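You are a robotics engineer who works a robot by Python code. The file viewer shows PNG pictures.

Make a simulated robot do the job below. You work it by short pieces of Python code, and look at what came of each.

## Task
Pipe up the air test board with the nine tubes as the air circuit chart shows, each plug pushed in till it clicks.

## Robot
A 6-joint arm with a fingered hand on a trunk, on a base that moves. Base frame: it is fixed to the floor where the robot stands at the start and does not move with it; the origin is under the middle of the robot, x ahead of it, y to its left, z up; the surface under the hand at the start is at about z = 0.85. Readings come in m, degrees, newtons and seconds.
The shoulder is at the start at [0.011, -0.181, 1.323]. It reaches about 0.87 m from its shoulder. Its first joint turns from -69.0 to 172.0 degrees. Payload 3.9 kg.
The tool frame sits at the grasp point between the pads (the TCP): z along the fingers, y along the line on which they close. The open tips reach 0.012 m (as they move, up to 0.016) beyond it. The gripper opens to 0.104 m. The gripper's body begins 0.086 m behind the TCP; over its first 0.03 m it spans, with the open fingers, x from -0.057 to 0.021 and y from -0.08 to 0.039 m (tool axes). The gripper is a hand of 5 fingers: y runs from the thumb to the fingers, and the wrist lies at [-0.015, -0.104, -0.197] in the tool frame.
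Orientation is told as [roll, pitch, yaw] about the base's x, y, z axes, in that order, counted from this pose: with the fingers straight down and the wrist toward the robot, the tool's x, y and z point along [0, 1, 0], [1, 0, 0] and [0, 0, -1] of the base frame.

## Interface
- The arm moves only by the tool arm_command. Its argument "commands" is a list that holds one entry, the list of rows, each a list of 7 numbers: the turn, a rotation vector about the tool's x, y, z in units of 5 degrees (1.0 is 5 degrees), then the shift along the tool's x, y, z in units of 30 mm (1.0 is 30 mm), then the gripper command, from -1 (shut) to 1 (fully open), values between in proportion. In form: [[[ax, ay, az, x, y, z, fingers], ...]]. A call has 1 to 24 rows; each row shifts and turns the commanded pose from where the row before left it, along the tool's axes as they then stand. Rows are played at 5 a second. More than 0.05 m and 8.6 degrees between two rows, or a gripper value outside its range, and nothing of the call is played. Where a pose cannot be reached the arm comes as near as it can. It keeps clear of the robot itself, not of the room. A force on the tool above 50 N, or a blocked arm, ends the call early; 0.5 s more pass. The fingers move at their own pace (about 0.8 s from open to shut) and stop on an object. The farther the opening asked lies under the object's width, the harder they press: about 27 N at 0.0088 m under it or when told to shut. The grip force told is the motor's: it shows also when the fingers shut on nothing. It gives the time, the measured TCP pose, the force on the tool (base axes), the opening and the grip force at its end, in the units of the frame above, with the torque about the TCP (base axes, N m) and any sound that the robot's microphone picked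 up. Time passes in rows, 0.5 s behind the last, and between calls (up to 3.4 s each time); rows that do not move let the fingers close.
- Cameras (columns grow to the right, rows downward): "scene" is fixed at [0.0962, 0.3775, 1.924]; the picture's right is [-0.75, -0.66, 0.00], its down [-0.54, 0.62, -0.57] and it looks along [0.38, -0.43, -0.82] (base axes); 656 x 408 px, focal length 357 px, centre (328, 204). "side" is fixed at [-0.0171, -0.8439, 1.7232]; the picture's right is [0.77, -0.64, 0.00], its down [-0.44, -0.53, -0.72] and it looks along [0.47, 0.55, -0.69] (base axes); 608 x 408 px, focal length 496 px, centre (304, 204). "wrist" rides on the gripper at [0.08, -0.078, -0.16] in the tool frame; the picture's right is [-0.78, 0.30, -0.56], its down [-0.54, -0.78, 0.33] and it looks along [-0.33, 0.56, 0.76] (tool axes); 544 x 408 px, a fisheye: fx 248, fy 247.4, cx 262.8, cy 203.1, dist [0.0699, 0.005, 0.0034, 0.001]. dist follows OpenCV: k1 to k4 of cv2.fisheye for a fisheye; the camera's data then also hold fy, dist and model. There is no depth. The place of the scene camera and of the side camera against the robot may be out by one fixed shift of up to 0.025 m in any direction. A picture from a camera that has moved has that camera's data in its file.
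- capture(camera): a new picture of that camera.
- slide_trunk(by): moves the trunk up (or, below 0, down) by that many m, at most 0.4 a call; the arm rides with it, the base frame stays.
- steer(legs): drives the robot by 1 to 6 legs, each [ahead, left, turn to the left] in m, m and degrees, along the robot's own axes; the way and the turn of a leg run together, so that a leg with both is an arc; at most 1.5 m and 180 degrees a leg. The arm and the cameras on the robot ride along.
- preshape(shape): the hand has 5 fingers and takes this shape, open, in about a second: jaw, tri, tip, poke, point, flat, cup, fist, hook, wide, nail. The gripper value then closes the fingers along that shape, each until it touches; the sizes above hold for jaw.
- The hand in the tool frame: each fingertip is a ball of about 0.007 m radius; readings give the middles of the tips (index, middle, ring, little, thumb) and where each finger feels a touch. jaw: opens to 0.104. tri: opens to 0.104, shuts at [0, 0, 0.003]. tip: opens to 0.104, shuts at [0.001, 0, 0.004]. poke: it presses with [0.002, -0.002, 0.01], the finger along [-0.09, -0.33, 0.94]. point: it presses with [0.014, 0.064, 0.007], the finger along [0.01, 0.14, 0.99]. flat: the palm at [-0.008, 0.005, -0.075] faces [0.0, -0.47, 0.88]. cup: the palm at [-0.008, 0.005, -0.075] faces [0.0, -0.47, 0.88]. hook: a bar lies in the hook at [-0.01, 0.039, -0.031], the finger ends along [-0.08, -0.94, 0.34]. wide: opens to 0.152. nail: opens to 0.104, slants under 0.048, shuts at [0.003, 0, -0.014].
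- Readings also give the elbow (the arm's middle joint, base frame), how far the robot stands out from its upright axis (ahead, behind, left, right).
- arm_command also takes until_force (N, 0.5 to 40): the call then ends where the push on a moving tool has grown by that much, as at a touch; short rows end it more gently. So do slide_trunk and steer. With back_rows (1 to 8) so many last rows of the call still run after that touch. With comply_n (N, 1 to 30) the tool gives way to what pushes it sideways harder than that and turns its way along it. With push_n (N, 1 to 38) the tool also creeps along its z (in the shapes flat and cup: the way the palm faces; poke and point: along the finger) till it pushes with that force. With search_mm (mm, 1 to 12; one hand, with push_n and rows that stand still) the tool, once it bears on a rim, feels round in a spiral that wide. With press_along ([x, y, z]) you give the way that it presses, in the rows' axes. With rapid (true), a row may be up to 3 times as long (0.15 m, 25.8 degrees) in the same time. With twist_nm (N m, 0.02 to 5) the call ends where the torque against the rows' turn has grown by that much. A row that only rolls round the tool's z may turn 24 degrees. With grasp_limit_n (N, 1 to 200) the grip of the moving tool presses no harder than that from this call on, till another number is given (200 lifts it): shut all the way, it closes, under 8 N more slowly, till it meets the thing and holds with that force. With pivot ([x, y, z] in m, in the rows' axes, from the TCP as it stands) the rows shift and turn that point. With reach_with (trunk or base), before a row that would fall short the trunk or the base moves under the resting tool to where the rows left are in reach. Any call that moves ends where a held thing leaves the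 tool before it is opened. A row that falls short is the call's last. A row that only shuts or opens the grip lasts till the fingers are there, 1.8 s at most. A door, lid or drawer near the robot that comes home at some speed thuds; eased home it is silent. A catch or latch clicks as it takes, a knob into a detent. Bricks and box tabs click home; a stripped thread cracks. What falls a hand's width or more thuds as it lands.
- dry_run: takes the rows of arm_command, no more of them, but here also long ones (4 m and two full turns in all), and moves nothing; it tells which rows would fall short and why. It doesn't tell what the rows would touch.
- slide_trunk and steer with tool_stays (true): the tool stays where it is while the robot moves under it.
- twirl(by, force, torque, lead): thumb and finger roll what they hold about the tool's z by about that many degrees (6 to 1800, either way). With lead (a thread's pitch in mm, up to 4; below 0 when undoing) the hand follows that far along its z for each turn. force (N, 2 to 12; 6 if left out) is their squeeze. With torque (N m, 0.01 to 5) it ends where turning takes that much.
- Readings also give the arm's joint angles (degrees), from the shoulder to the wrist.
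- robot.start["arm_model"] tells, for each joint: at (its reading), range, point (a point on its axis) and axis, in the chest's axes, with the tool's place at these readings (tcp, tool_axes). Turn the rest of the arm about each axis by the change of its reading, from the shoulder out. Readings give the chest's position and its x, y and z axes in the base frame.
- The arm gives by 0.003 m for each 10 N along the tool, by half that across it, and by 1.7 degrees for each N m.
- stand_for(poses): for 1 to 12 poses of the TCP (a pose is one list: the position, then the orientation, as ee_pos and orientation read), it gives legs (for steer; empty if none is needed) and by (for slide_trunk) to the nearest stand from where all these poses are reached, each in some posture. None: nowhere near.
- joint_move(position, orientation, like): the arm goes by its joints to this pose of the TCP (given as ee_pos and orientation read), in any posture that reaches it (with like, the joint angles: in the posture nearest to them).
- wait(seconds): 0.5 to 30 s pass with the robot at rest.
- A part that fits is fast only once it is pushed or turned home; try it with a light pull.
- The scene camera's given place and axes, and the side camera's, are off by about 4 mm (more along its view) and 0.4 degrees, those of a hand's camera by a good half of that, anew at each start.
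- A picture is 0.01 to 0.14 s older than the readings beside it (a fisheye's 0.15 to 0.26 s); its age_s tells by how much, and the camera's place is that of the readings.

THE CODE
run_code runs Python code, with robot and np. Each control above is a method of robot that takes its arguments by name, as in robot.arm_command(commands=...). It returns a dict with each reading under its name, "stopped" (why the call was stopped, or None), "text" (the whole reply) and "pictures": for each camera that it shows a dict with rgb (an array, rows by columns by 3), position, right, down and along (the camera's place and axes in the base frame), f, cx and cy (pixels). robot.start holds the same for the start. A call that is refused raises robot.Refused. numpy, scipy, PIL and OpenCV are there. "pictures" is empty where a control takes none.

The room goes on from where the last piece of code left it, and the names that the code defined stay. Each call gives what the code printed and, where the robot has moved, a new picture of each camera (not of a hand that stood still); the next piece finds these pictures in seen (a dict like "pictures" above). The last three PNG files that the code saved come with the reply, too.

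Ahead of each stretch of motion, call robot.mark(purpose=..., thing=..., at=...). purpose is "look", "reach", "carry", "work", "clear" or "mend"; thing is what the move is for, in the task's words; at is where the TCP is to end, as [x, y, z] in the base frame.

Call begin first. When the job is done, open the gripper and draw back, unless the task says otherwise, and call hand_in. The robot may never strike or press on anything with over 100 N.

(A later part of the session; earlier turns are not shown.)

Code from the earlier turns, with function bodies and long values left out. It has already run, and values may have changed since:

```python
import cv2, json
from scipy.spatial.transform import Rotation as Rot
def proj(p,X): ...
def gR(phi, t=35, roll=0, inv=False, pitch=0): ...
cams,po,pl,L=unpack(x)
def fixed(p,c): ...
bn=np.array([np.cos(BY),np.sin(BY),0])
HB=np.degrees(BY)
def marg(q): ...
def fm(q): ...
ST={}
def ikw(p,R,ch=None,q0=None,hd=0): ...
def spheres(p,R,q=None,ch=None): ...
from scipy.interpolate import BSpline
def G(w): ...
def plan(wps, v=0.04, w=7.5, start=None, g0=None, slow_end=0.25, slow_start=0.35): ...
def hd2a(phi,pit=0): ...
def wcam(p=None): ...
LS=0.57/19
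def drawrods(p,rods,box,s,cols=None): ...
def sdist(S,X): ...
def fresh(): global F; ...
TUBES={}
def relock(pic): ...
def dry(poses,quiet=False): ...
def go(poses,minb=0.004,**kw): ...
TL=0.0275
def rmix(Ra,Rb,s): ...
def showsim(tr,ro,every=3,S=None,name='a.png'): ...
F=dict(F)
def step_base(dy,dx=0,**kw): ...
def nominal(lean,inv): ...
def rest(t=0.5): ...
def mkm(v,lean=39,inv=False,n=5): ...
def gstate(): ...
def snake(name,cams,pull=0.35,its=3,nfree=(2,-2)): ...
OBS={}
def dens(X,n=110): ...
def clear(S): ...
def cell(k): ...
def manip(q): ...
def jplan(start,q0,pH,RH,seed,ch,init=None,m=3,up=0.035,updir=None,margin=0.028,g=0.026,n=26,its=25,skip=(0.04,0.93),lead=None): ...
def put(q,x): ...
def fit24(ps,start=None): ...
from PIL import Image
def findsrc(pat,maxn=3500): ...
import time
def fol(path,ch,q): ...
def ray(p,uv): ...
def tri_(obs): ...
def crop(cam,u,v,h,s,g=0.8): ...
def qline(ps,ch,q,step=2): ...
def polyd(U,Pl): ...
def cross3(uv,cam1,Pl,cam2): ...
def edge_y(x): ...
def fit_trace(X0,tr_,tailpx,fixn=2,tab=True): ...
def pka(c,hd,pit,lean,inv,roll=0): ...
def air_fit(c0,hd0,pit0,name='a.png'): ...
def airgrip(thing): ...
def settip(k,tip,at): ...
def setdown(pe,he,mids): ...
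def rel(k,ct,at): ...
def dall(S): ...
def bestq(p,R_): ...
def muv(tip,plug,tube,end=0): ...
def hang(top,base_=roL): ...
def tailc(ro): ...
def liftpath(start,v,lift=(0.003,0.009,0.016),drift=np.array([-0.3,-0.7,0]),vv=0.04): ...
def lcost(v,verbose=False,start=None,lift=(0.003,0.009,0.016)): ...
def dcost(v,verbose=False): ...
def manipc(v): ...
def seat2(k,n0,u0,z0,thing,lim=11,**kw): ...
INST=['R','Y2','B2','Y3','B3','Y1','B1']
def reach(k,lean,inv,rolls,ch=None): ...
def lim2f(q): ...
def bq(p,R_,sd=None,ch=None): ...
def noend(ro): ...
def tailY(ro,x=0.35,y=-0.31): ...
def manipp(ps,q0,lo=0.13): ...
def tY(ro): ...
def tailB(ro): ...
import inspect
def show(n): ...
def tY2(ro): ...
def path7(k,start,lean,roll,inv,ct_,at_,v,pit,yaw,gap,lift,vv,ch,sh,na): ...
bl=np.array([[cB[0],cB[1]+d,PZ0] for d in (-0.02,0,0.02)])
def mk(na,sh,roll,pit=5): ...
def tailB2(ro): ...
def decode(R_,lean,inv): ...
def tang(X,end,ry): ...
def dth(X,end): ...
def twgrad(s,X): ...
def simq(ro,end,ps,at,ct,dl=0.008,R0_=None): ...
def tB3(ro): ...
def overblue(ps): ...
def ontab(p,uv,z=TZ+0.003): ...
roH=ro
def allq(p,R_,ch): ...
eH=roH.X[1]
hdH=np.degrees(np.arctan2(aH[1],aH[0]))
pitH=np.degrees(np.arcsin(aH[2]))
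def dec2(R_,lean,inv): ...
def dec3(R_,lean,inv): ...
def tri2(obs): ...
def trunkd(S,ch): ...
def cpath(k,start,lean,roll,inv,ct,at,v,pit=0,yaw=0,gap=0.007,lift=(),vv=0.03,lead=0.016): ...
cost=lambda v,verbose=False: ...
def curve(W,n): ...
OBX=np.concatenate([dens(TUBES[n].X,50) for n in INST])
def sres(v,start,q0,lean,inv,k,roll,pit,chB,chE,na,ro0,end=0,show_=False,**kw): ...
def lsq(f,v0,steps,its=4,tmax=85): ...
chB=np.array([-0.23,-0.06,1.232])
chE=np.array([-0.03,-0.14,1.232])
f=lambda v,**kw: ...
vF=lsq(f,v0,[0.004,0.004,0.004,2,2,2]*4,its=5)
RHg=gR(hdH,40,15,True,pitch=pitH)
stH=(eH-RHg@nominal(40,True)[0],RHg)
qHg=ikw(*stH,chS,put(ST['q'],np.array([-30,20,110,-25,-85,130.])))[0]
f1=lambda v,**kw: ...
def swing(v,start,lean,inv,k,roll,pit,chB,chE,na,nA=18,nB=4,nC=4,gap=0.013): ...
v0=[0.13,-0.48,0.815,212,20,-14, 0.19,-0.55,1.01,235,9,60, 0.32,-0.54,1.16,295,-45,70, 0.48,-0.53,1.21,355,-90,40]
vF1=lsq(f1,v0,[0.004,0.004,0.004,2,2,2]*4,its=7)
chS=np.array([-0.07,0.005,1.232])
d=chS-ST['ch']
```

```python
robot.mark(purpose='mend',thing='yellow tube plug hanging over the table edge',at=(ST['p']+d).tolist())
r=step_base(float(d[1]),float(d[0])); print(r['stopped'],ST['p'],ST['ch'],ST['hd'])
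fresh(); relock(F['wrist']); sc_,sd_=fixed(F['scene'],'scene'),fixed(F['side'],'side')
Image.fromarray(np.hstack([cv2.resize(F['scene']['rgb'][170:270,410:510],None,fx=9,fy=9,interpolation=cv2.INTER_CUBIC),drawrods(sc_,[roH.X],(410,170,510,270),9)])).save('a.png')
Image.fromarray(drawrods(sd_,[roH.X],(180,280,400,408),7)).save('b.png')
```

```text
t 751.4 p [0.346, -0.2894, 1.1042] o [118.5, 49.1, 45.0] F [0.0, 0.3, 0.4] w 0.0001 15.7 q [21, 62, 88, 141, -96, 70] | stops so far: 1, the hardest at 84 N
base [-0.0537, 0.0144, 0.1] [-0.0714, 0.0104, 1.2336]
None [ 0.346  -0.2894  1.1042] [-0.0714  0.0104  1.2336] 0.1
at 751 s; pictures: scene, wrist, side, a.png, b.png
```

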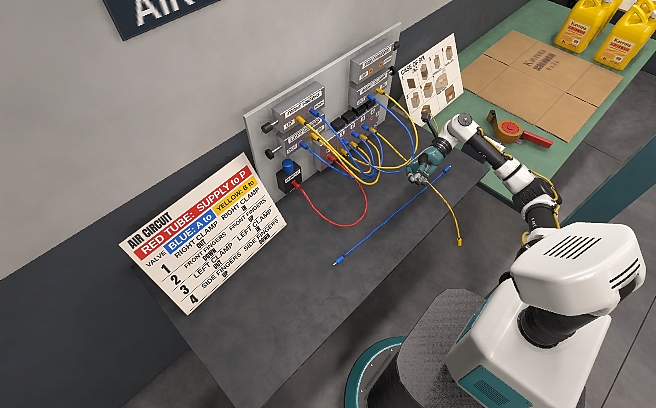

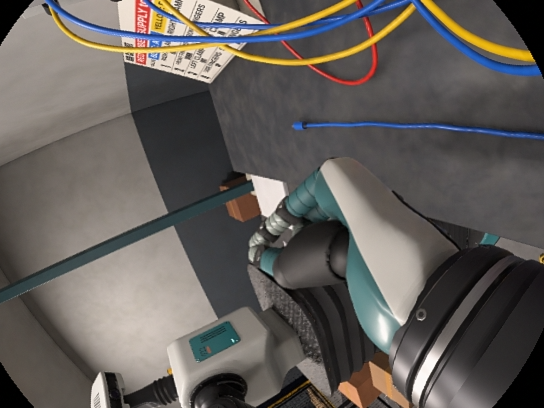

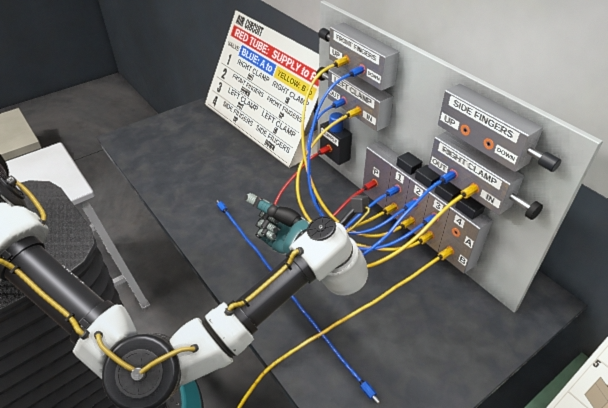

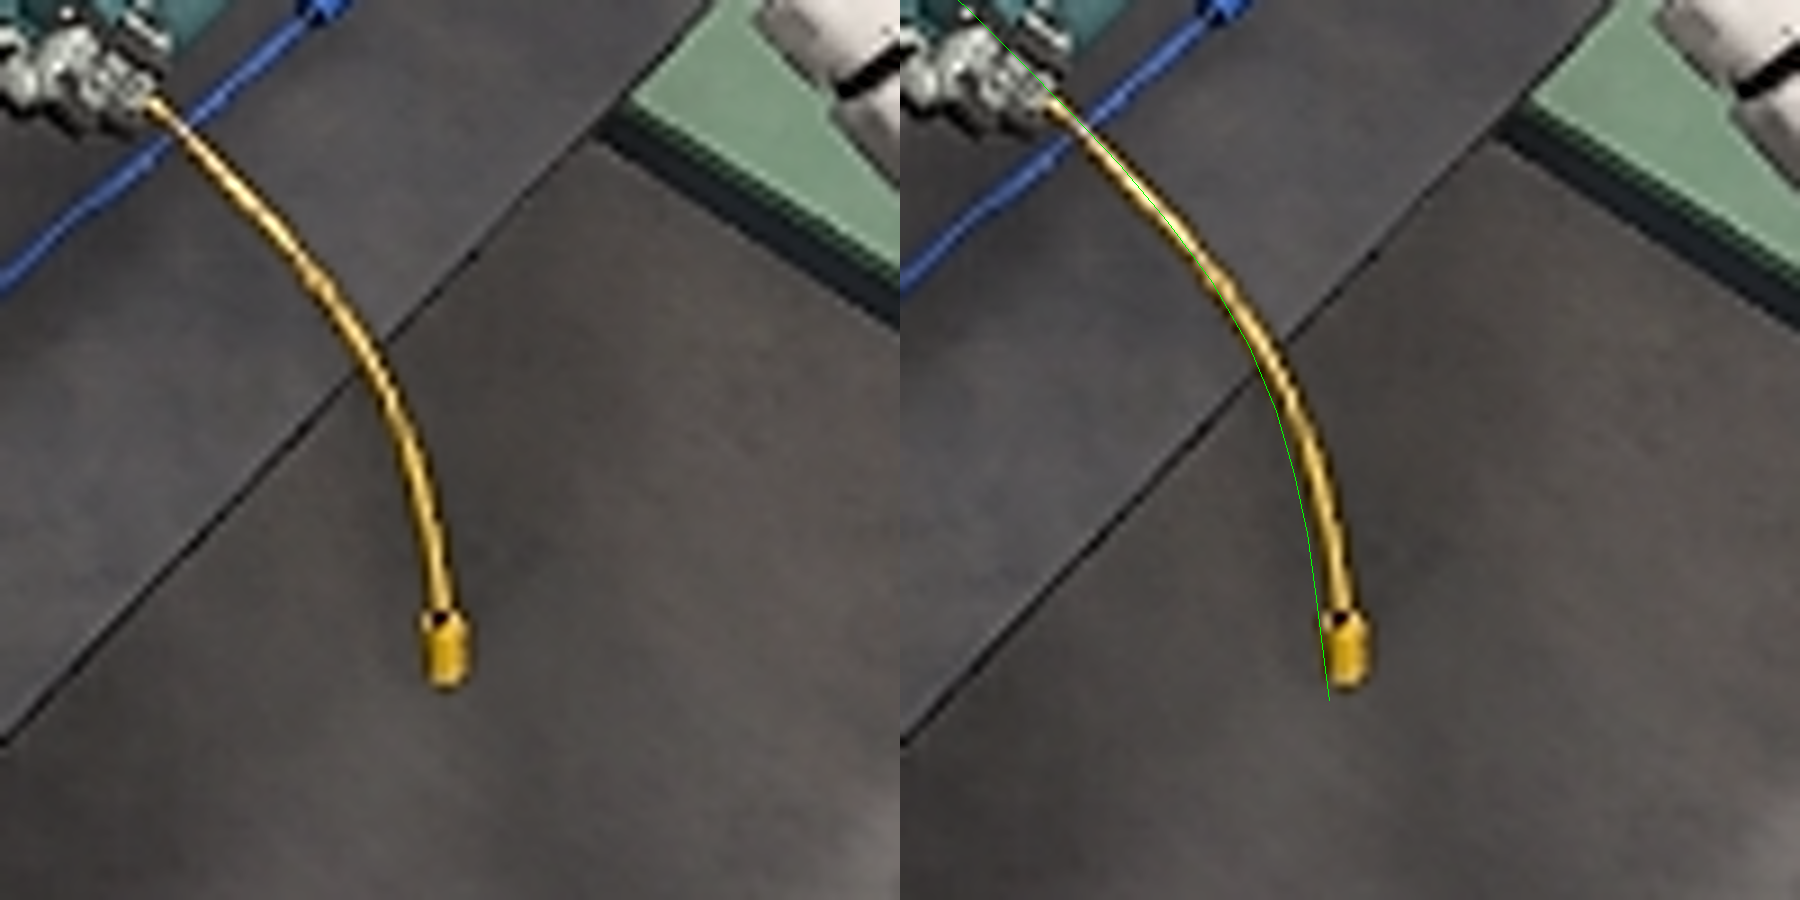

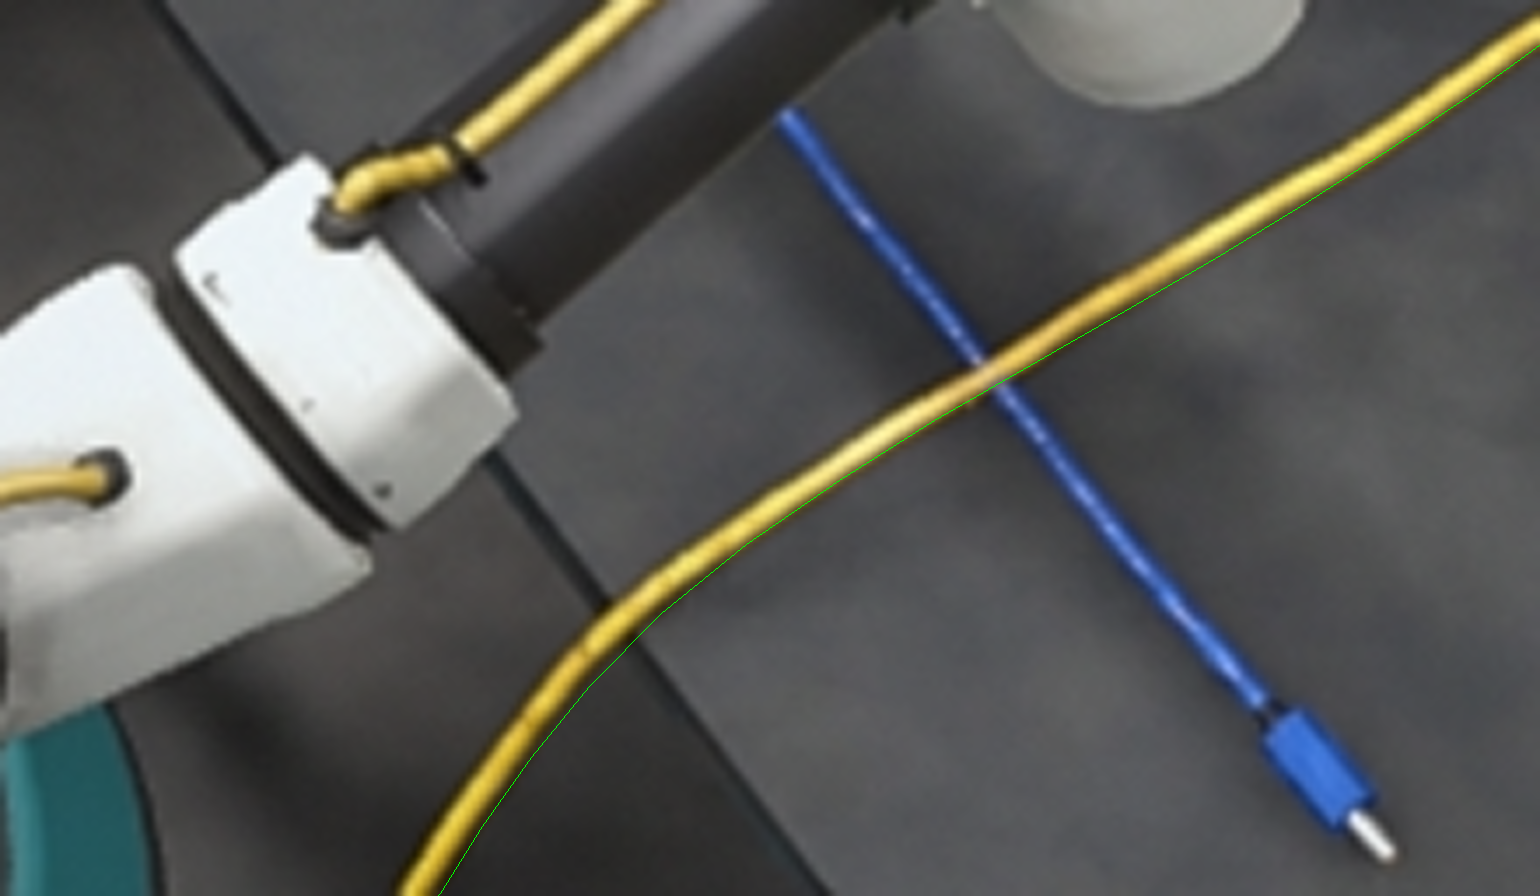

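```python
TUBES['Y4']=roH.copy(); Xh=snake('Y4',[sc_,sd_],nfree=(0,-2)); print(Xh[:8].round(3).tolist()); TUBES['Y4'].X=Xh
wc=wcam(F['wrist']); print(proj(wc,Xh[:4]).round(1),proj(sc_,Xh[:3]).round(1))
dS=ray(sc_,(459.6,242.2)); cH=sc_['position']+dS*((Xh[1]-sc_['position'])@dS); aH=(Xh[0]-Xh[2]); aH/=np.linalg.norm(aH); hdH=np.degrees(np.arctan2(aH[1],aH[0])); pitH=np.degrees(np.arcsin(aH[2])); print(cH,hdH,pitH)
Image.fromarray(np.hstack([drawrods(sc_,[Xh],(410,170,510,270),8),cv2.resize(drawrods(wc,[Xh],(464,210,544,290),10),(800,800))])).save('a.png'); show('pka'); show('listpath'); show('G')
```

```text
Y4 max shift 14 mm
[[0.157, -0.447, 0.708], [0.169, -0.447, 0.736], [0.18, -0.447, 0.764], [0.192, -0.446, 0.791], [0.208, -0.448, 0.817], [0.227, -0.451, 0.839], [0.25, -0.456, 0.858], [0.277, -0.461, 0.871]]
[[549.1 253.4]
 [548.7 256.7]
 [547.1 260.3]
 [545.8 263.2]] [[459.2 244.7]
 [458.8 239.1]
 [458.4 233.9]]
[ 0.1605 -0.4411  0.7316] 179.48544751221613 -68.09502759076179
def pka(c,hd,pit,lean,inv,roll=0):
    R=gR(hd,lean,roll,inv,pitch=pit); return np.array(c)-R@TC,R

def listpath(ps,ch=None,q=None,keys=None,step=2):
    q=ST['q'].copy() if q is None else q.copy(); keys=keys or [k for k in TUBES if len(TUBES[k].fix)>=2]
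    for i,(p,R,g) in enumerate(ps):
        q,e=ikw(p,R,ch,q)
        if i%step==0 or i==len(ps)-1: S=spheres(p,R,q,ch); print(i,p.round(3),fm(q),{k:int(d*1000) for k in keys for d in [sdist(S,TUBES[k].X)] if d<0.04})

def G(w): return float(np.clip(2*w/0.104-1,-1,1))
at 751 s; pictures: a.png
```

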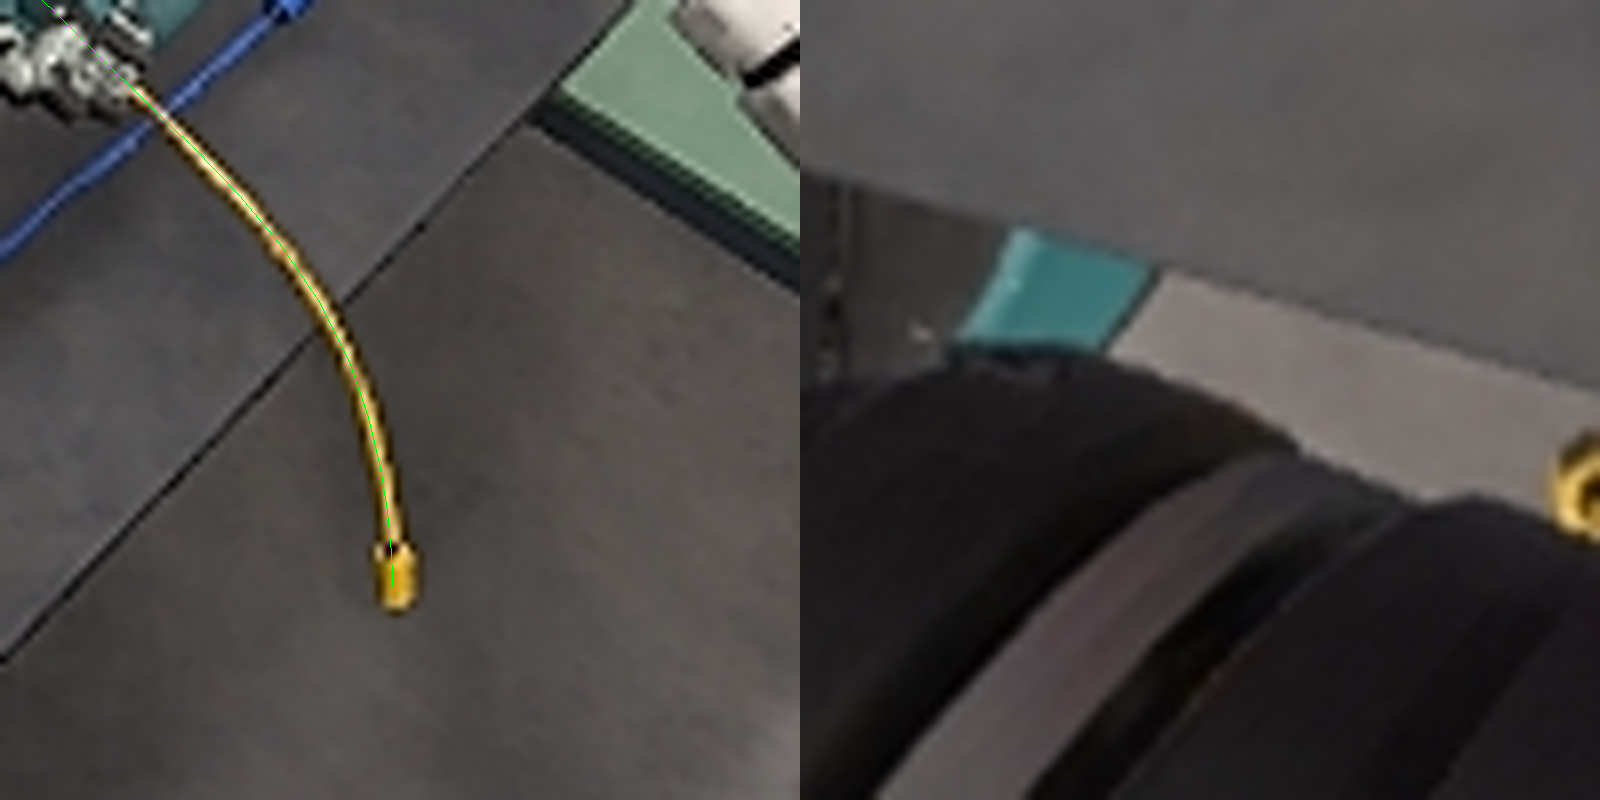

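```python
Xr,res_=tri2([(sc_,(459.0,238.8)),(wc,(543.6,259.2))]); print(Xr,res_)
hdH,pitH=171,-62; aH=hd2a(hdH,pitH); cH=(Xr+aH*0.0139+cH)/2; print(cH)
Xh2=Xh.copy(); dd=cH-Xh[1]; Xh2[:7]+=dd*np.array([1,1,0.85,0.65,0.45,0.25,0.1])[:,None]; Xh2[0]=cH+aH*LS; TUBES['Y4'].X=Xh2
pG,RG=pka(cH,hdH,pitH,42,True,15); uG=-RG[:,2]-aH*(-RG[:,2]@aH); uG/=np.linalg.norm(uG); pP=pG+uG*0.03
qP,e=ikw(pP,RG,ST['ch'],put(ST['q'],np.array([-27,18,107,-33,-87,135.]))); S=spheres(pP,RG,qP,ST['ch']); print(fm(qP),e,trunkd(S,ST['ch']).min(),clear(S))
psT=jplan((ST['p'],ST['R']),ST['q'],pP,RG,qP,ST['ch'],m=3,init=[0.30,-0.36,1.04, 0.20,-0.44,0.95, 0.12,-0.44,0.83],updir=np.array([-0.3,0.0,0.95]),up=0.035,margin=0.03,g=0.028)
q=ST['q'].copy(); o=[]
for p,R_,g in psT: q,e=ikw(p,R_,ST['ch'],q); o.append(int(trunkd(spheres(p,R_,q,ST['ch']),ST['ch']).min()*1000))
print(o,len(psT)); psT=fit24(psT); print(len(psT),dry(psT,True))
```

```text
[ 0.169  -0.4413  0.7472] [array([-0.1,  0. ]), array([0.1, 0.2])]
[ 0.1615 -0.4407  0.7333]
[-35, 19, 116, -32, -87, 134] 8.42820668403141e-08 0.029626020003316274 (np.float64(0.4019451033180742), np.float64(0.07018183043983273))
cost 5.76 len 0.49 min manip 0.129
rows 21 err 0.0000 margin 8 maxdq 13 board 0.220 table 0.011 plugs 0.189 j2 19 j4 89 end [-35, 19, 116, -32, -87, 134] {}
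0 [ 0.342 -0.287  1.092] [20, 64, 89, 137, -97, 73] {}
2 [ 0.325 -0.288  1.057] [16, 67, 96, 129, -97, 80] {}
4 [ 0.304 -0.291  1.015] [12, 69, 103, 119, -98, 88] {}
6 [ 0.279 -0.295  0.965] [6, 69, 111, 107, -100, 97] {}
8 [ 0.248 -0.3    0.907] [-2, 66, 118, 92, -103, 108] {}
10 [ 0.216 -0.308  0.844] [-12, 58, 125, 70, -106, 117] {}
12 [ 0.195 -0.324  0.799] [-20, 48, 129, 45, -107, 122] {}
14 [ 0.177 -0.352  0.776] [-27, 39, 129, 22, -105, 125] {'Y4': 35}
16 [ 0.158 -0.386  0.768] [-32, 32, 128, 1, -101, 128] {'Y4': 31}
18 [ 0.138 -0.418  0.768] [-36, 25, 123, -20, -95, 132] {'Y4': 38}
20 [ 0.136 -0.428  0.749] [-35, 19, 116, -32, -87, 134] {'Y4': 35}
[276, 283, 280, 271, 263, 253, 243, 231, 216, 200, 177, 148, 123, 105, 89, 74, 61, 50, 40, 33, 29] 21
21 True
at 751 s; pictures: scene, wrist, side
```

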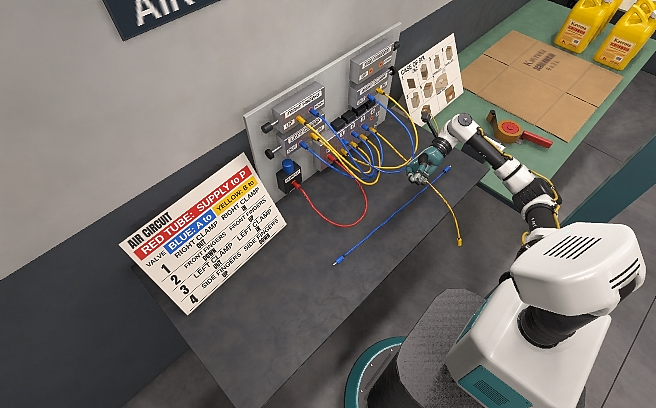

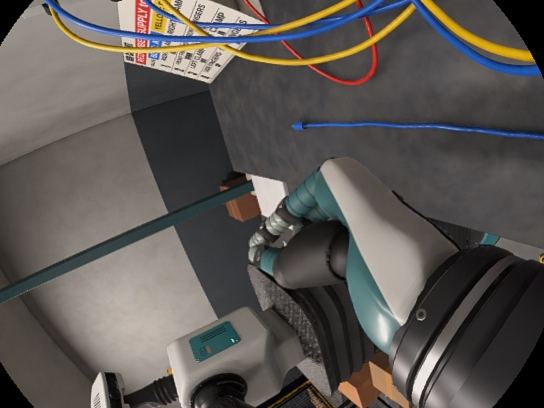

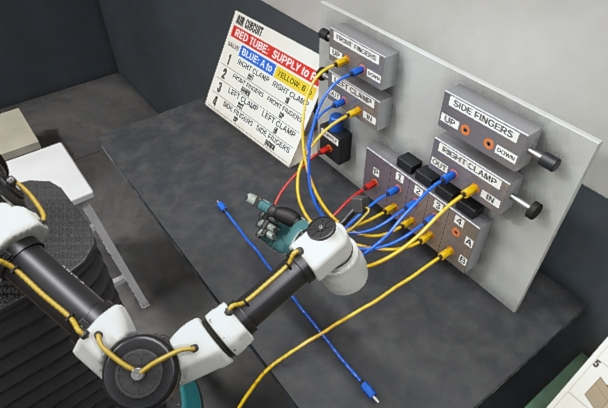

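```python
sj=inspect.getsource(jplan).replace('def jplan(','def jplan2(').replace('lead=None):','lead=None,tm=0.035):').replace('max(0,0.012-t)/0.004','max(0,tm-t)/0.004,max(0,0.03-trunkd(S,ch).min())/0.005'); exec(sj)
pG,RG=pka(cH,hdH,pitH,43,True,20); uG=-RG[:,2]-aH*(-RG[:,2]@aH); uG/=np.linalg.norm(uG); pP=pG+uG*0.028
qP,e=ikw(pP,RG,ST['ch'],qP); S=spheres(pP,RG,qP,ST['ch']); print(fm(qP),e,trunkd(S,ST['ch']).min(),clear(S))
psT=jplan2((ST['p'],ST['R']),ST['q'],pP,RG,qP,ST['ch'],m=3,init=[0.28,-0.32,1.04, 0.19,-0.33,0.90, 0.14,-0.38,0.80],updir=np.array([-0.2,0.5,0.8]),up=0.03,margin=0.03,g=0.028)
q=ST['q'].copy(); o=[]
for p,R_,g in psT: q,e=ikw(p,R_,ST['ch'],q); o.append(int(trunkd(spheres(p,R_,q,ST['ch']),ST['ch']).min()*1000))
print(o,len(psT)); psT=fit24(psT); print(len(psT),dry(psT,True))
```

```text
[-31, 16, 113, -35, -92, 133] 2.765276306958597e-08 0.024666630423408005 (np.float64(0.3945948019177404), np.float64(0.057320466470692936))
cost 9.08 len 0.50 min manip 0.125
rows 23 err 0.0000 margin 8 maxdq 13 board 0.222 table 0.033 plugs 0.190 j2 16 j4 89 end [-31, 16, 113, -35, -92, 133] {}
0 [ 0.337 -0.289  1.094] [20, 64, 89, 138, -98, 72] {}
2 [ 0.309 -0.292  1.061] [16, 68, 95, 132, -101, 79] {}
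4 [ 0.28  -0.296  1.023] [11, 70, 101, 125, -103, 86] {}
6 [ 0.249 -0.299  0.976] [4, 71, 108, 116, -105, 95] {}
8 [ 0.213 -0.299  0.914] [-4, 69, 114, 104, -105, 106] {}
10 [ 0.175 -0.307  0.848] [-14, 64, 119, 87, -105, 116] {}
12 [ 0.151 -0.34   0.803] [-21, 60, 121, 70, -106, 123] {'Y4': 37}
14 [ 0.14  -0.381  0.774] [-26, 55, 122, 50, -107, 128] {'Y4': 30}
16 [ 0.137 -0.416  0.758] [-29, 48, 121, 29, -106, 130] {'Y4': 29}
18 [ 0.138 -0.432  0.751] [-31, 37, 120, 4, -103, 131] {'Y4': 31}
20 [ 0.136 -0.429  0.756] [-32, 23, 118, -22, -98, 131] {'Y4': 37}
22 [ 0.138 -0.427  0.748] [-31, 16, 113, -35, -92, 133] {'Y4': 33}
[277, 282, 269, 257, 247, 235, 223, 210, 196, 183, 173, 173, 176, 165, 153, 141, 127, 111, 92, 70, 46, 28, 24] 23
23 True
at 751 s; pictures: scene, wrist, side
```

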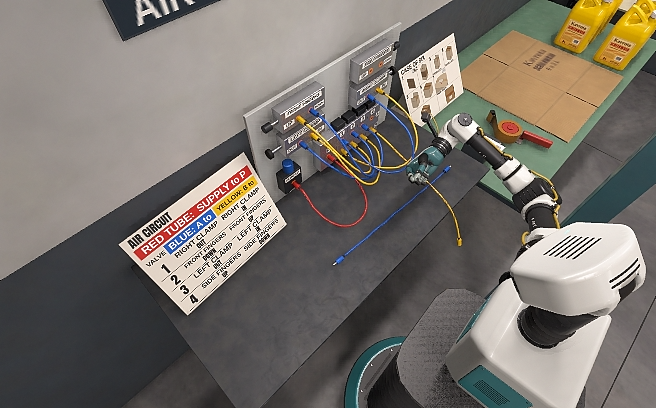

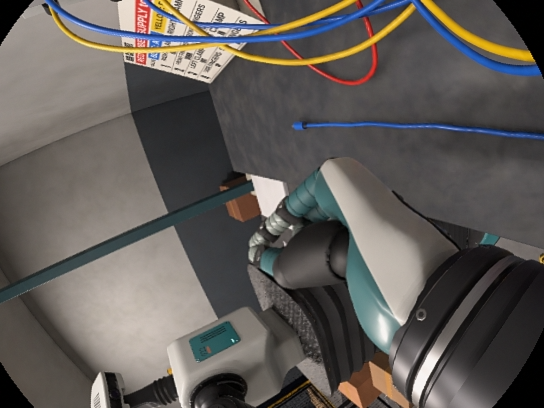

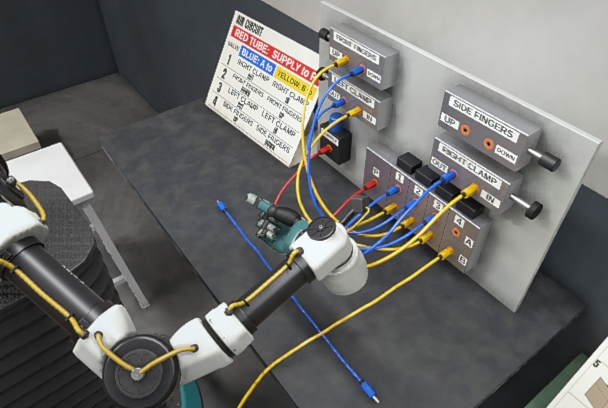

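```python
pG,RG=pka(cH,hdH,pitH,43,True,9); uG=-RG[:,2]-aH*(-RG[:,2]@aH); uG/=np.linalg.norm(uG); pP=pG+uG*0.028
qP,e=ikw(pP,RG,ST['ch'],qP); S=spheres(pP,RG,qP,ST['ch']); print(fm(qP),e,trunkd(S,ST['ch']).min(),clear(S))
psT=jplan2((ST['p'],ST['R']),ST['q'],pP,RG,qP,ST['ch'],m=3,init=[0.27,-0.32,1.04, 0.18,-0.33,0.91, 0.135,-0.38,0.81],updir=np.array([-0.2,0.4,0.9]),up=0.03,margin=0.03,g=0.028)
psT=fit24(psT); q=ST['q'].copy(); o=[]; mt=[]
for p,R_,g in psT: q,e=ikw(p,R_,ST['ch'],q); S=spheres(p,R_,q,ST['ch']); o.append(int(trunkd(S,ST['ch']).min()*1000)); mt.append((clear(S)[1],manip(q)))
print(o,len(psT),np.min(mt,0))
if min(o)>=25 and np.min(mt,0)[0]>0.028 and np.min(mt,0)[1]>0.1 and len(psT)<=24:
    robot.mark(purpose='mend',thing='yellow tube plug hanging over the table edge',at=pP.tolist())
    r=go(psT)
    if r and not r['stopped']:
        rest(); fresh(); relock(F['wrist']); gstate(); cA,hA,pA_,rA=air_fit(cH,hdH,pitH)
```

```text
[-39, 25, 118, -26, -84, 134] 4.3092654493176215e-07 0.0451717201764621 (np.float64(0.40427237695655316), np.float64(0.0760931618259518))
cost 5.99 len 0.52 min manip 0.128
rows 21 err 0.0000 margin 8 maxdq 14 board 0.219 table 0.035 plugs 0.188 j2 25 j4 89 end [-39, 25, 118, -26, -84, 134] {}
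0 [ 0.341 -0.286  1.094] [20, 63, 89, 138, -98, 73] {}
2 [ 0.32  -0.283  1.062] [18, 65, 96, 129, -101, 82] {}
4 [ 0.298 -0.283  1.026] [14, 67, 103, 121, -103, 91] {}
6 [ 0.27  -0.282  0.982] [8, 67, 111, 111, -105, 101] {}
8 [ 0.231 -0.279  0.926] [0, 66, 120, 99, -106, 112] {}
10 [ 0.189 -0.281  0.853] [-13, 59, 128, 78, -107, 122] {}
12 [ 0.172 -0.309  0.792] [-22, 49, 129, 51, -106, 123] {}
14 [ 0.16  -0.348  0.759] [-28, 40, 127, 26, -103, 123] {'Y4': 34}
16 [ 0.148 -0.384  0.75 ] [-34, 34, 126, 5, -98, 126] {'Y4': 31}
18 [ 0.137 -0.414  0.757] [-38, 28, 123, -15, -91, 130] {'Y4': 33}
20 [ 0.136 -0.432  0.749] [-39, 25, 118, -26, -84, 134] {'Y4': 33}
[274, 278, 273, 262, 252, 241, 227, 212, 194, 171, 154, 142, 123, 107, 92, 78, 66, 54, 46, 42, 45] 21 [0.0352 0.1284]
rows 21 ikerr 0.0000 limit margin 8 maxdq 14 board 0.219 table 0.035 min j4 89 min|j6| 84 end [-39, 25, 118, -26, -84, 134]
t 756.0 p [0.1344, -0.4325, 0.7483] o [19.3, -3.8, -106.9] F [-0.2, -0.9, -0.8] w 0.0286 0.1 q [-39, 25, 118, -26, -84, 134] | joints allow a turn about the tool's z of: [40.0, -70.0] / stops so far: 1, the hardest at 84 N
   off goal mm [-1.8 -0.2 -0.5] deg [ 0.4 -0.1  0.1]
t 756.5 w 28.6 g 0.0 tips 43.0 [-0.6 20.7  4.2] [  0.1 -22.3   2.9] None
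0.205 [ 0.1606 -0.4431  0.736 ] [166.8 -64.   30.2]
0.591 [ 0.1603 -0.4441  0.7316] [179.7 -62.1  35.7]
0.590 [ 0.1605 -0.4429  0.7343] [182.2 -63.1  40.7]
0.579 [ 0.1607 -0.4424  0.7354] [181.2 -63.1  81.4]
at 756 s; pictures: scene, wrist, side, a.png
```

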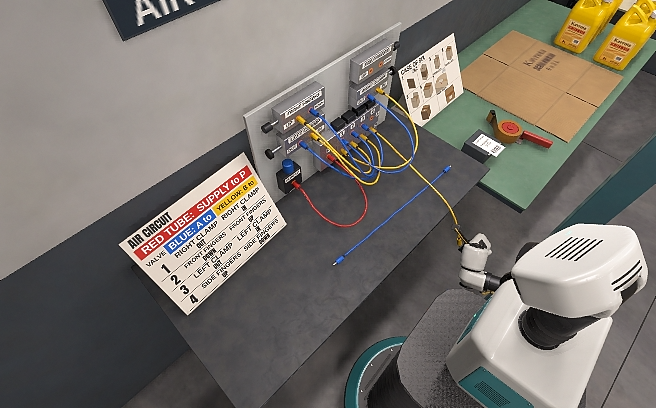

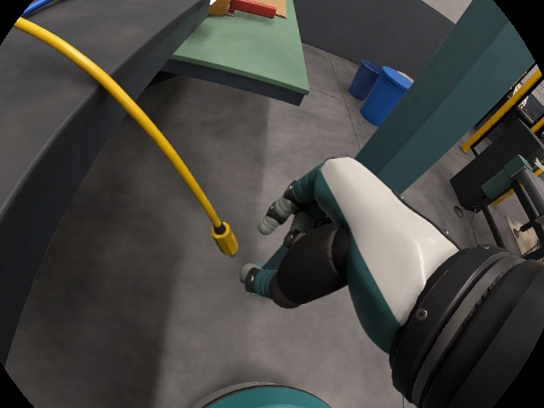

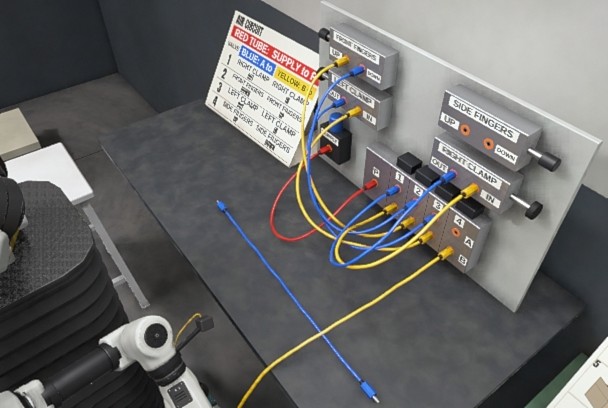

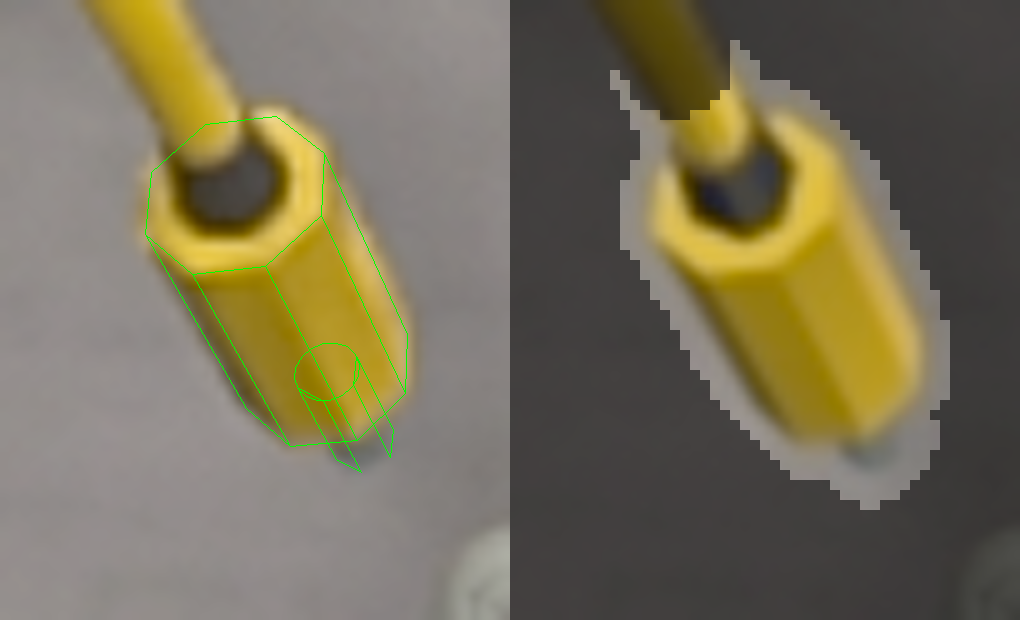

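```python
cA,hA,pA_,rA=air_fit(cA,hA,pA_); wc=wcam(F['wrist']); dW=(cA-wc['position']); dW/=np.linalg.norm(dW); cTr=cA+dW*0.0028; aA=hd2a(hA,pA_); print(cTr,rA)
for rl in (rA-45,rA):
  for le in (40,44):
    p,R_=pka(cTr,hA,pA_,le,True,rl); q,e=ikw(p,R_,ST['ch'],ST['q']); S=spheres(p,R_,q,ST['ch']); print('%.0f'%rl,le,fm(q),'m%.2f'%manip(q),'trunk %.3f'%trunkd(S,ST['ch']).min(),np.round(clear(S),3))
Xh2=TUBES['Y4'].X.copy(); dd=cTr-Xh2[1]; Xh2[:7]+=dd*np.array([1,1,0.85,0.65,0.45,0.25,0.1])[:,None]; Xh2[0]=cTr+aA*LS; TUBES['Y4'].X=Xh2; roH=TUBES['Y4']
RP=rA-45+2; LI_=42; stH=pka(cTr,hA,pA_,LI_,True,RP); qHg=ikw(*stH,ST['ch'],ST['q'])[0]; chS=ST['ch'].copy()
f1=lambda v,**kw: sres(v,stH,qHg,LI_,True,'SD',-88,5,chS,chS,3,roH,nA=15,nB=0,nC=9,**kw)
v0=vF1.copy(); v0[4]-=8
vF2=lsq(f1,v0,[0.004,0.004,0.004,2,2,2]*4,its=4,tmax=60); print(vF2.round(3).tolist()); oF2=f1(vF2,show_=True)
```

```text
0.190 [ 0.161  -0.4417  0.7393] [168.5 -64.7 -13.7]
0.196 [ 0.1608 -0.4422  0.738 ] [167.4 -64.3  31.1]
0.195 [ 0.1609 -0.442   0.7384] [167.5 -64.2  30.8]
0.188 [ 0.1612 -0.4412  0.7403] [168.8 -64.8  31.9]
[ 0.1609 -0.4424  0.7378] 31.85232960376108
-13 40 [-53, 46, 116, -17, -57, 148] m0.20 trunk 0.118 [0.392 0.086]
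-13 44 [-51, 47, 117, -12, -61, 143] m0.19 trunk 0.115 [0.391 0.085]
32 40 [-21, 12, 101, -42, -96, 143] m0.44 trunk 0.021 [0.363 0.029]
32 44 [-20, 13, 101, -39, -100, 140] m0.43 trunk 0.027 [0.355 0.025]
start 8.04
0 6.34 11s
1 6.21 24s
2 6.13 39s
3 6.12 54s
[0.122, -0.477, 0.817, 213.378, 17.136, -14.992, 0.184, -0.548, 0.999, 242.8, 9.639, 66.68, 0.307, -0.545, 1.15, 297.544, -49.783, 84.841, 0.479, -0.52, 1.203, 355.068, -102.037, 41.115]
[ 0.146 -0.457  0.773] [195  10 -47] [-46, 45, 122, -14, -80, 120] m0.17 tab74 trunk135/94 tubes229 M [4 5] blue 146
[ 0.14  -0.472  0.806] [207  17 -27] [-38, 38, 122, -22, -94, 92] m0.20 tab56 trunk124/80 tubes222 M [2 2] blue 157
[ 0.139 -0.486  0.842] [214  19  -7] [-32, 32, 119, -36, -98, 67] m0.26 tab38 trunk115/79 tubes226 M [2 0] blue 161
[ 0.145 -0.501  0.878] [220  20  12] [-28, 30, 115, -49, -98, 48] m0.32 tab29 trunk112/83 tubes233 M [ 3 -3] blue 162
[ 0.156 -0.515  0.915] [225  20  30] [-26, 31, 111, -59, -95, 34] m0.36 tab32 trunk115/95 tubes216 M [ 0 -5] blue 156
[ 0.17  -0.528  0.952] [229  19  45] [-26, 34, 108, -66, -93, 23] m0.36 tab41 trunk125/115 tubes201 M [-2 -6] blue 143
[ 0.188 -0.537  0.988] [234  15  58] [-26, 39, 107, -69, -91, 15] m0.35 tab48 trunk139/137 tubes186 M [-1 -7] blue 124
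[ 0.208 -0.543  1.022] [240  10  67] [-25, 43, 107, -70, -90, 7] m0.31 tab50 trunk155/155 tubes169 M [-1 -8] blue 104
[ 0.23  -0.546  1.055] [247   4  74] [-23, 47, 106, -69, -88, -1] m0.29 tab47 trunk172/172 tubes152 M [ 1 -8] blue 84
[ 0.256 -0.546  1.087] [255  -5  78] [-18, 48, 106, -70, -85, -8] m0.28 tab50 trunk190/185 tubes135 M [ 3 -6] blue 72
[ 0.283 -0.545  1.114] [276 -27  81] [-12, 47, 105, -69, -81, -17] m0.29 tab64 trunk205/190 tubes119 M [ 3 -3] blue 72
[ 0.313 -0.542  1.138] [313 -64  81] [-6, 46, 104, -68, -75, -27] m0.30 tab84 trunk221/190 tubes105 M [ 3 -3] blue 76
[ 0.345 -0.539  1.157] [337 -88  76] [-1, 44, 104, -66, -69, -38] m0.31 tab105 trunk236/186 tubes94 M [ 3 -3] blue 82
[ 0.379 -0.534  1.172] [347 -97  68] [6, 41, 103, -61, -64, -53] m0.33 tab120 trunk252/175 tubes84 M [ 2 -5] blue 91
[ 0.414 -0.529  1.182] [ 351 -100   58] [13, 36, 103, -53, -60, -72] m0.35 tab128 trunk272/159 tubes75 M [ 1 -8] blue 100
[ 0.448 -0.526  1.191] [ 353 -100   49] [20, 32, 102, -44, -60, -90] m0.35 tab131 trunk297/138 tubes68 M [  1 -11] blue 109
[ 0.48  -0.524  1.198] [354 -99  41] [28, 28, 99, -36, -63, -106] m0.37 tab129 trunk326/126 tubes64 M [  0 -14] blue 118
[ 0.511 -0.523  1.202] [354 -98  32] [36, 25, 95, -30, -67, -119] m0.38 tab127 trunk358/125 tubes62 M [  0 -16] blue 127
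[ 0.54  -0.523  1.205] [354 -95  25] [44, 23, 89, -26, -72, -129] m0.39 tab133 trunk394/133 tubes60 M [  1 -19] blue 135
[ 0.566 -0.525  1.205] [355 -93  17] [51, 21, 82, -23, -76, -135] m0.39 tab153 trunk430/148 tubes60 M [  1 -21] blue 144
[ 0.589 -0.526  1.206] [355 -91  12] [58, 19, 73, -22, -78, -140] m0.37 tab179 trunk462/166 tubes59 M [  2 -23] blue 150
[ 0.606 -0.528  1.206] [356 -89   8] [63, 18, 66, -22, -78, -142] m0.34 tab204 trunk486/183 tubes59 M [  3 -24] blue 156
[ 0.619 -0.528  1.207] [356 -88   6] [67, 18, 59, -22, -77, -143] m0.31 tab224 trunk503/197 tubes59 M [  3 -25] blue 160
[ 0.628 -0.529  1.207] [356 -88   5] [70, 17, 55, -22, -76, -143] m0.29 tab236 trunk512/205 tubes58 M [  3 -24] blue 162
at 756 s; pictures: a.png
```

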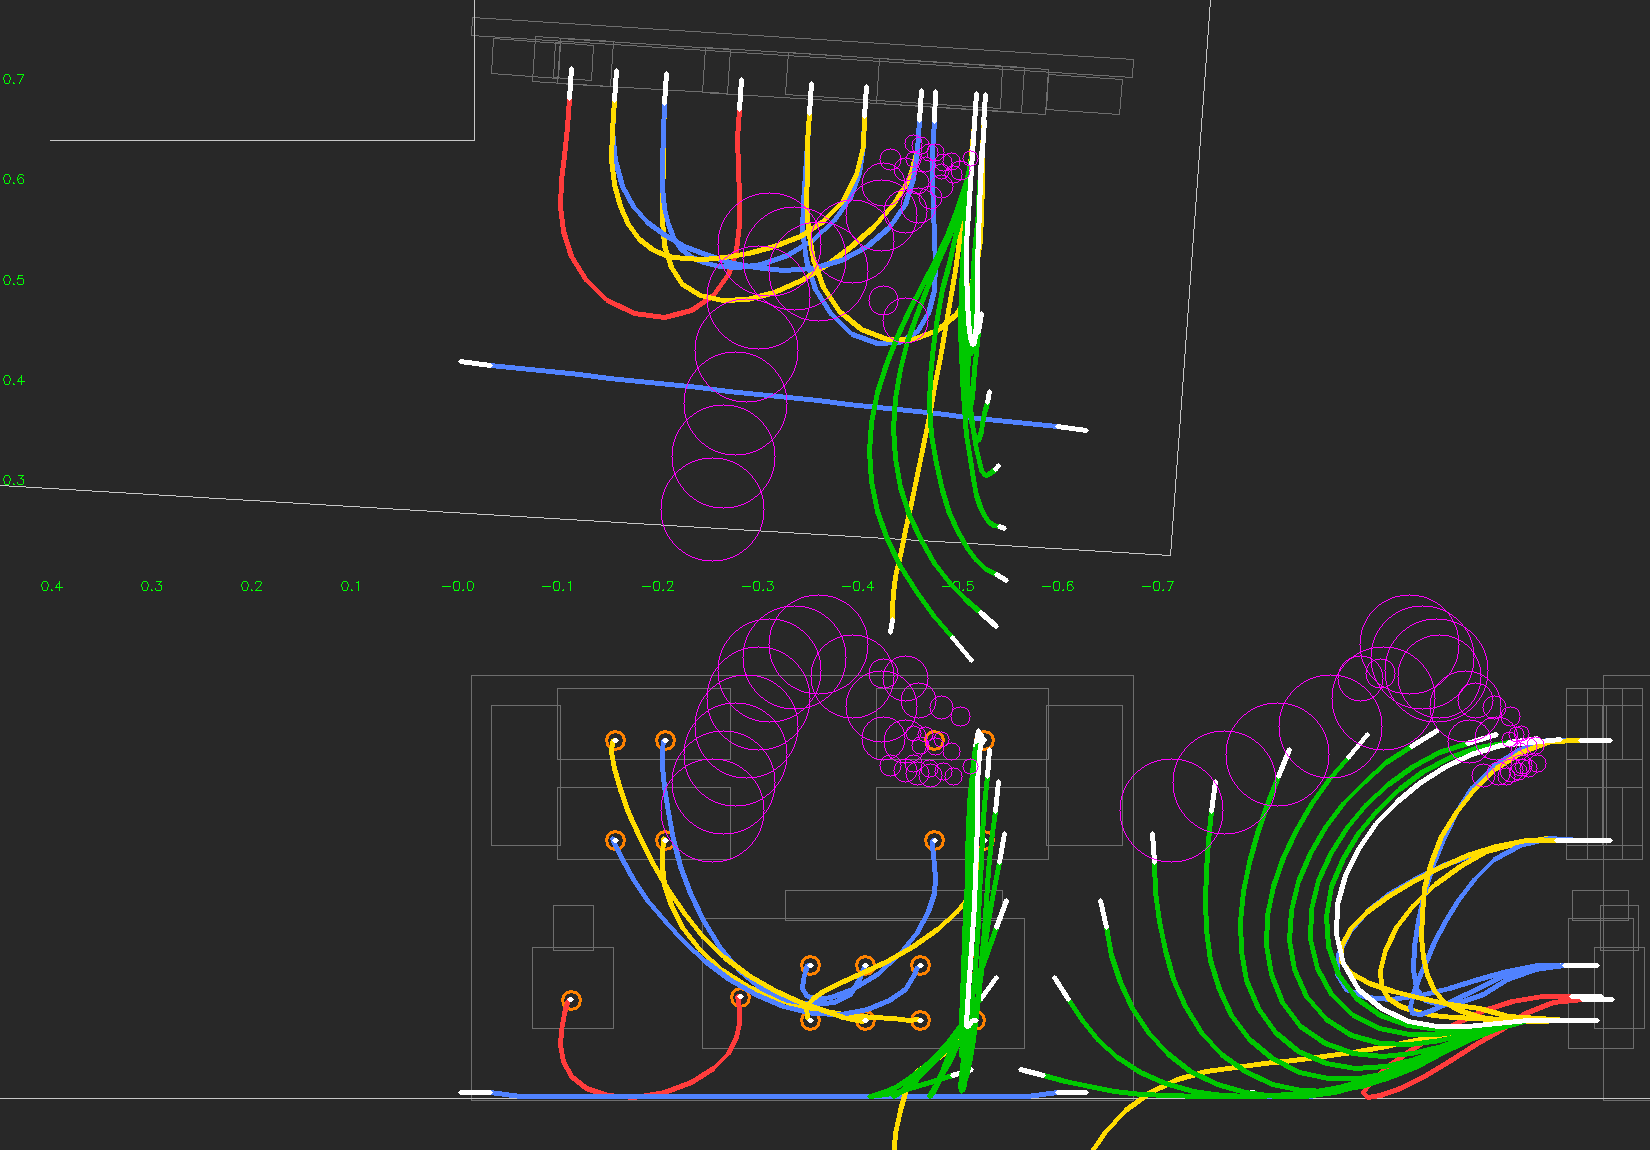

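```python
obs1=(np.array(wc['position']),dW.copy())
cTr=cA+dW*0.0052; hA,pA_=168,-64.4; aA=hd2a(hA,pA_); RP=-12; pG,RG=pka(cTr,hA,pA_,42,True,RP); uG=-RG[:,2]-aA*(-RG[:,2]@aA); uG/=np.linalg.norm(uG); print(cTr)
ps=plan([(pG+uG*0.018,rmix(ST['R'],RG,0.75),G(0.027)),(pG+uG*0.008,RG,G(0.027)),(pG,RG,G(0.027))],v=0.012,w=5); print(len(ps),[int(sdist(spheres(p,R_),Xh2[:8])*1000) for p,R_,g in ps])
robot.mark(purpose='mend',thing='yellow tube plug hanging over the table edge',at=[float(x) for x in pG])
r=go(ps)
if r and not r['stopped']:
    rest(); fresh(); relock(F['wrist']); gstate()
    cA2,hA2,pA2,rA2=air_fit(cTr,hA,pA_); wc=wcam(F['wrist']); d2=cA2-wc['position']; d2/=np.linalg.norm(d2); print(tri_([obs1,(np.array(wc['position']),d2)]),np.degrees(np.arccos(d2@obs1[1])))
    c_t=ST['R'].T@(cA2-ST['p']); a_t=ST['R'].T@hd2a(hA2,pA2); print('tool',(c_t*1000).round(1),'th %.1f ya %.1f'%(np.degrees(np.arctan2(a_t[2],-a_t[0])),np.degrees(np.arcsin(a_t[1]))),'prior',(ST['R'].T@(cTr-ST['p'])*1000).round(1))
```

```text
[ 0.1606 -0.4435  0.7356]
6 [31, 28, 26, 22, 17, 15]
rows 6 ikerr 0.0000 limit margin 14 maxdq 6 board 0.390 table 0.082 min j4 116 min|j6| 61 end [-50, 44, 116, -14, -61, 144]
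t 758.5 p [0.1598, -0.4447, 0.7392] o [22.8, 4.9, -91.0] F [0.3, 1.0, -0.1] w 0.0294 0.0 q [-50, 44, 117, -14, -63, 143] | joints allow a turn about the tool's z of: [40.0, -50.0] / stops so far: 1, the hardest at 84 N
   off goal mm [ 1.3 -0.6  1.2] deg [-0.3  0.1  0.2]
t 759.0 w 29.4 g 0.1 tips 43.0 [-0.6 20.7  4.2] [  0.1 -22.3   2.9] None
0.232 [ 0.1617 -0.443   0.7311] [168.2 -64.1 -14.4]
0.161 [ 0.1625 -0.4409  0.7384] [169.4 -65.1 -13.2]
0.165 [ 0.1623 -0.441   0.7374] [167.9 -64.8 -14.7]
0.171 [ 0.1624 -0.4412  0.7375] [170.1 -65.1  33. ]
(array([ 0.1627, -0.4378,  0.7478]), [0.001, 0.001]) 8.521422067356587
tool [ 1.  -3.1  0.6] th 42.6 ya 0.5 prior [-1.6 -0.2  2.2]
at 759 s; pictures: scene, wrist, side, a.png
```

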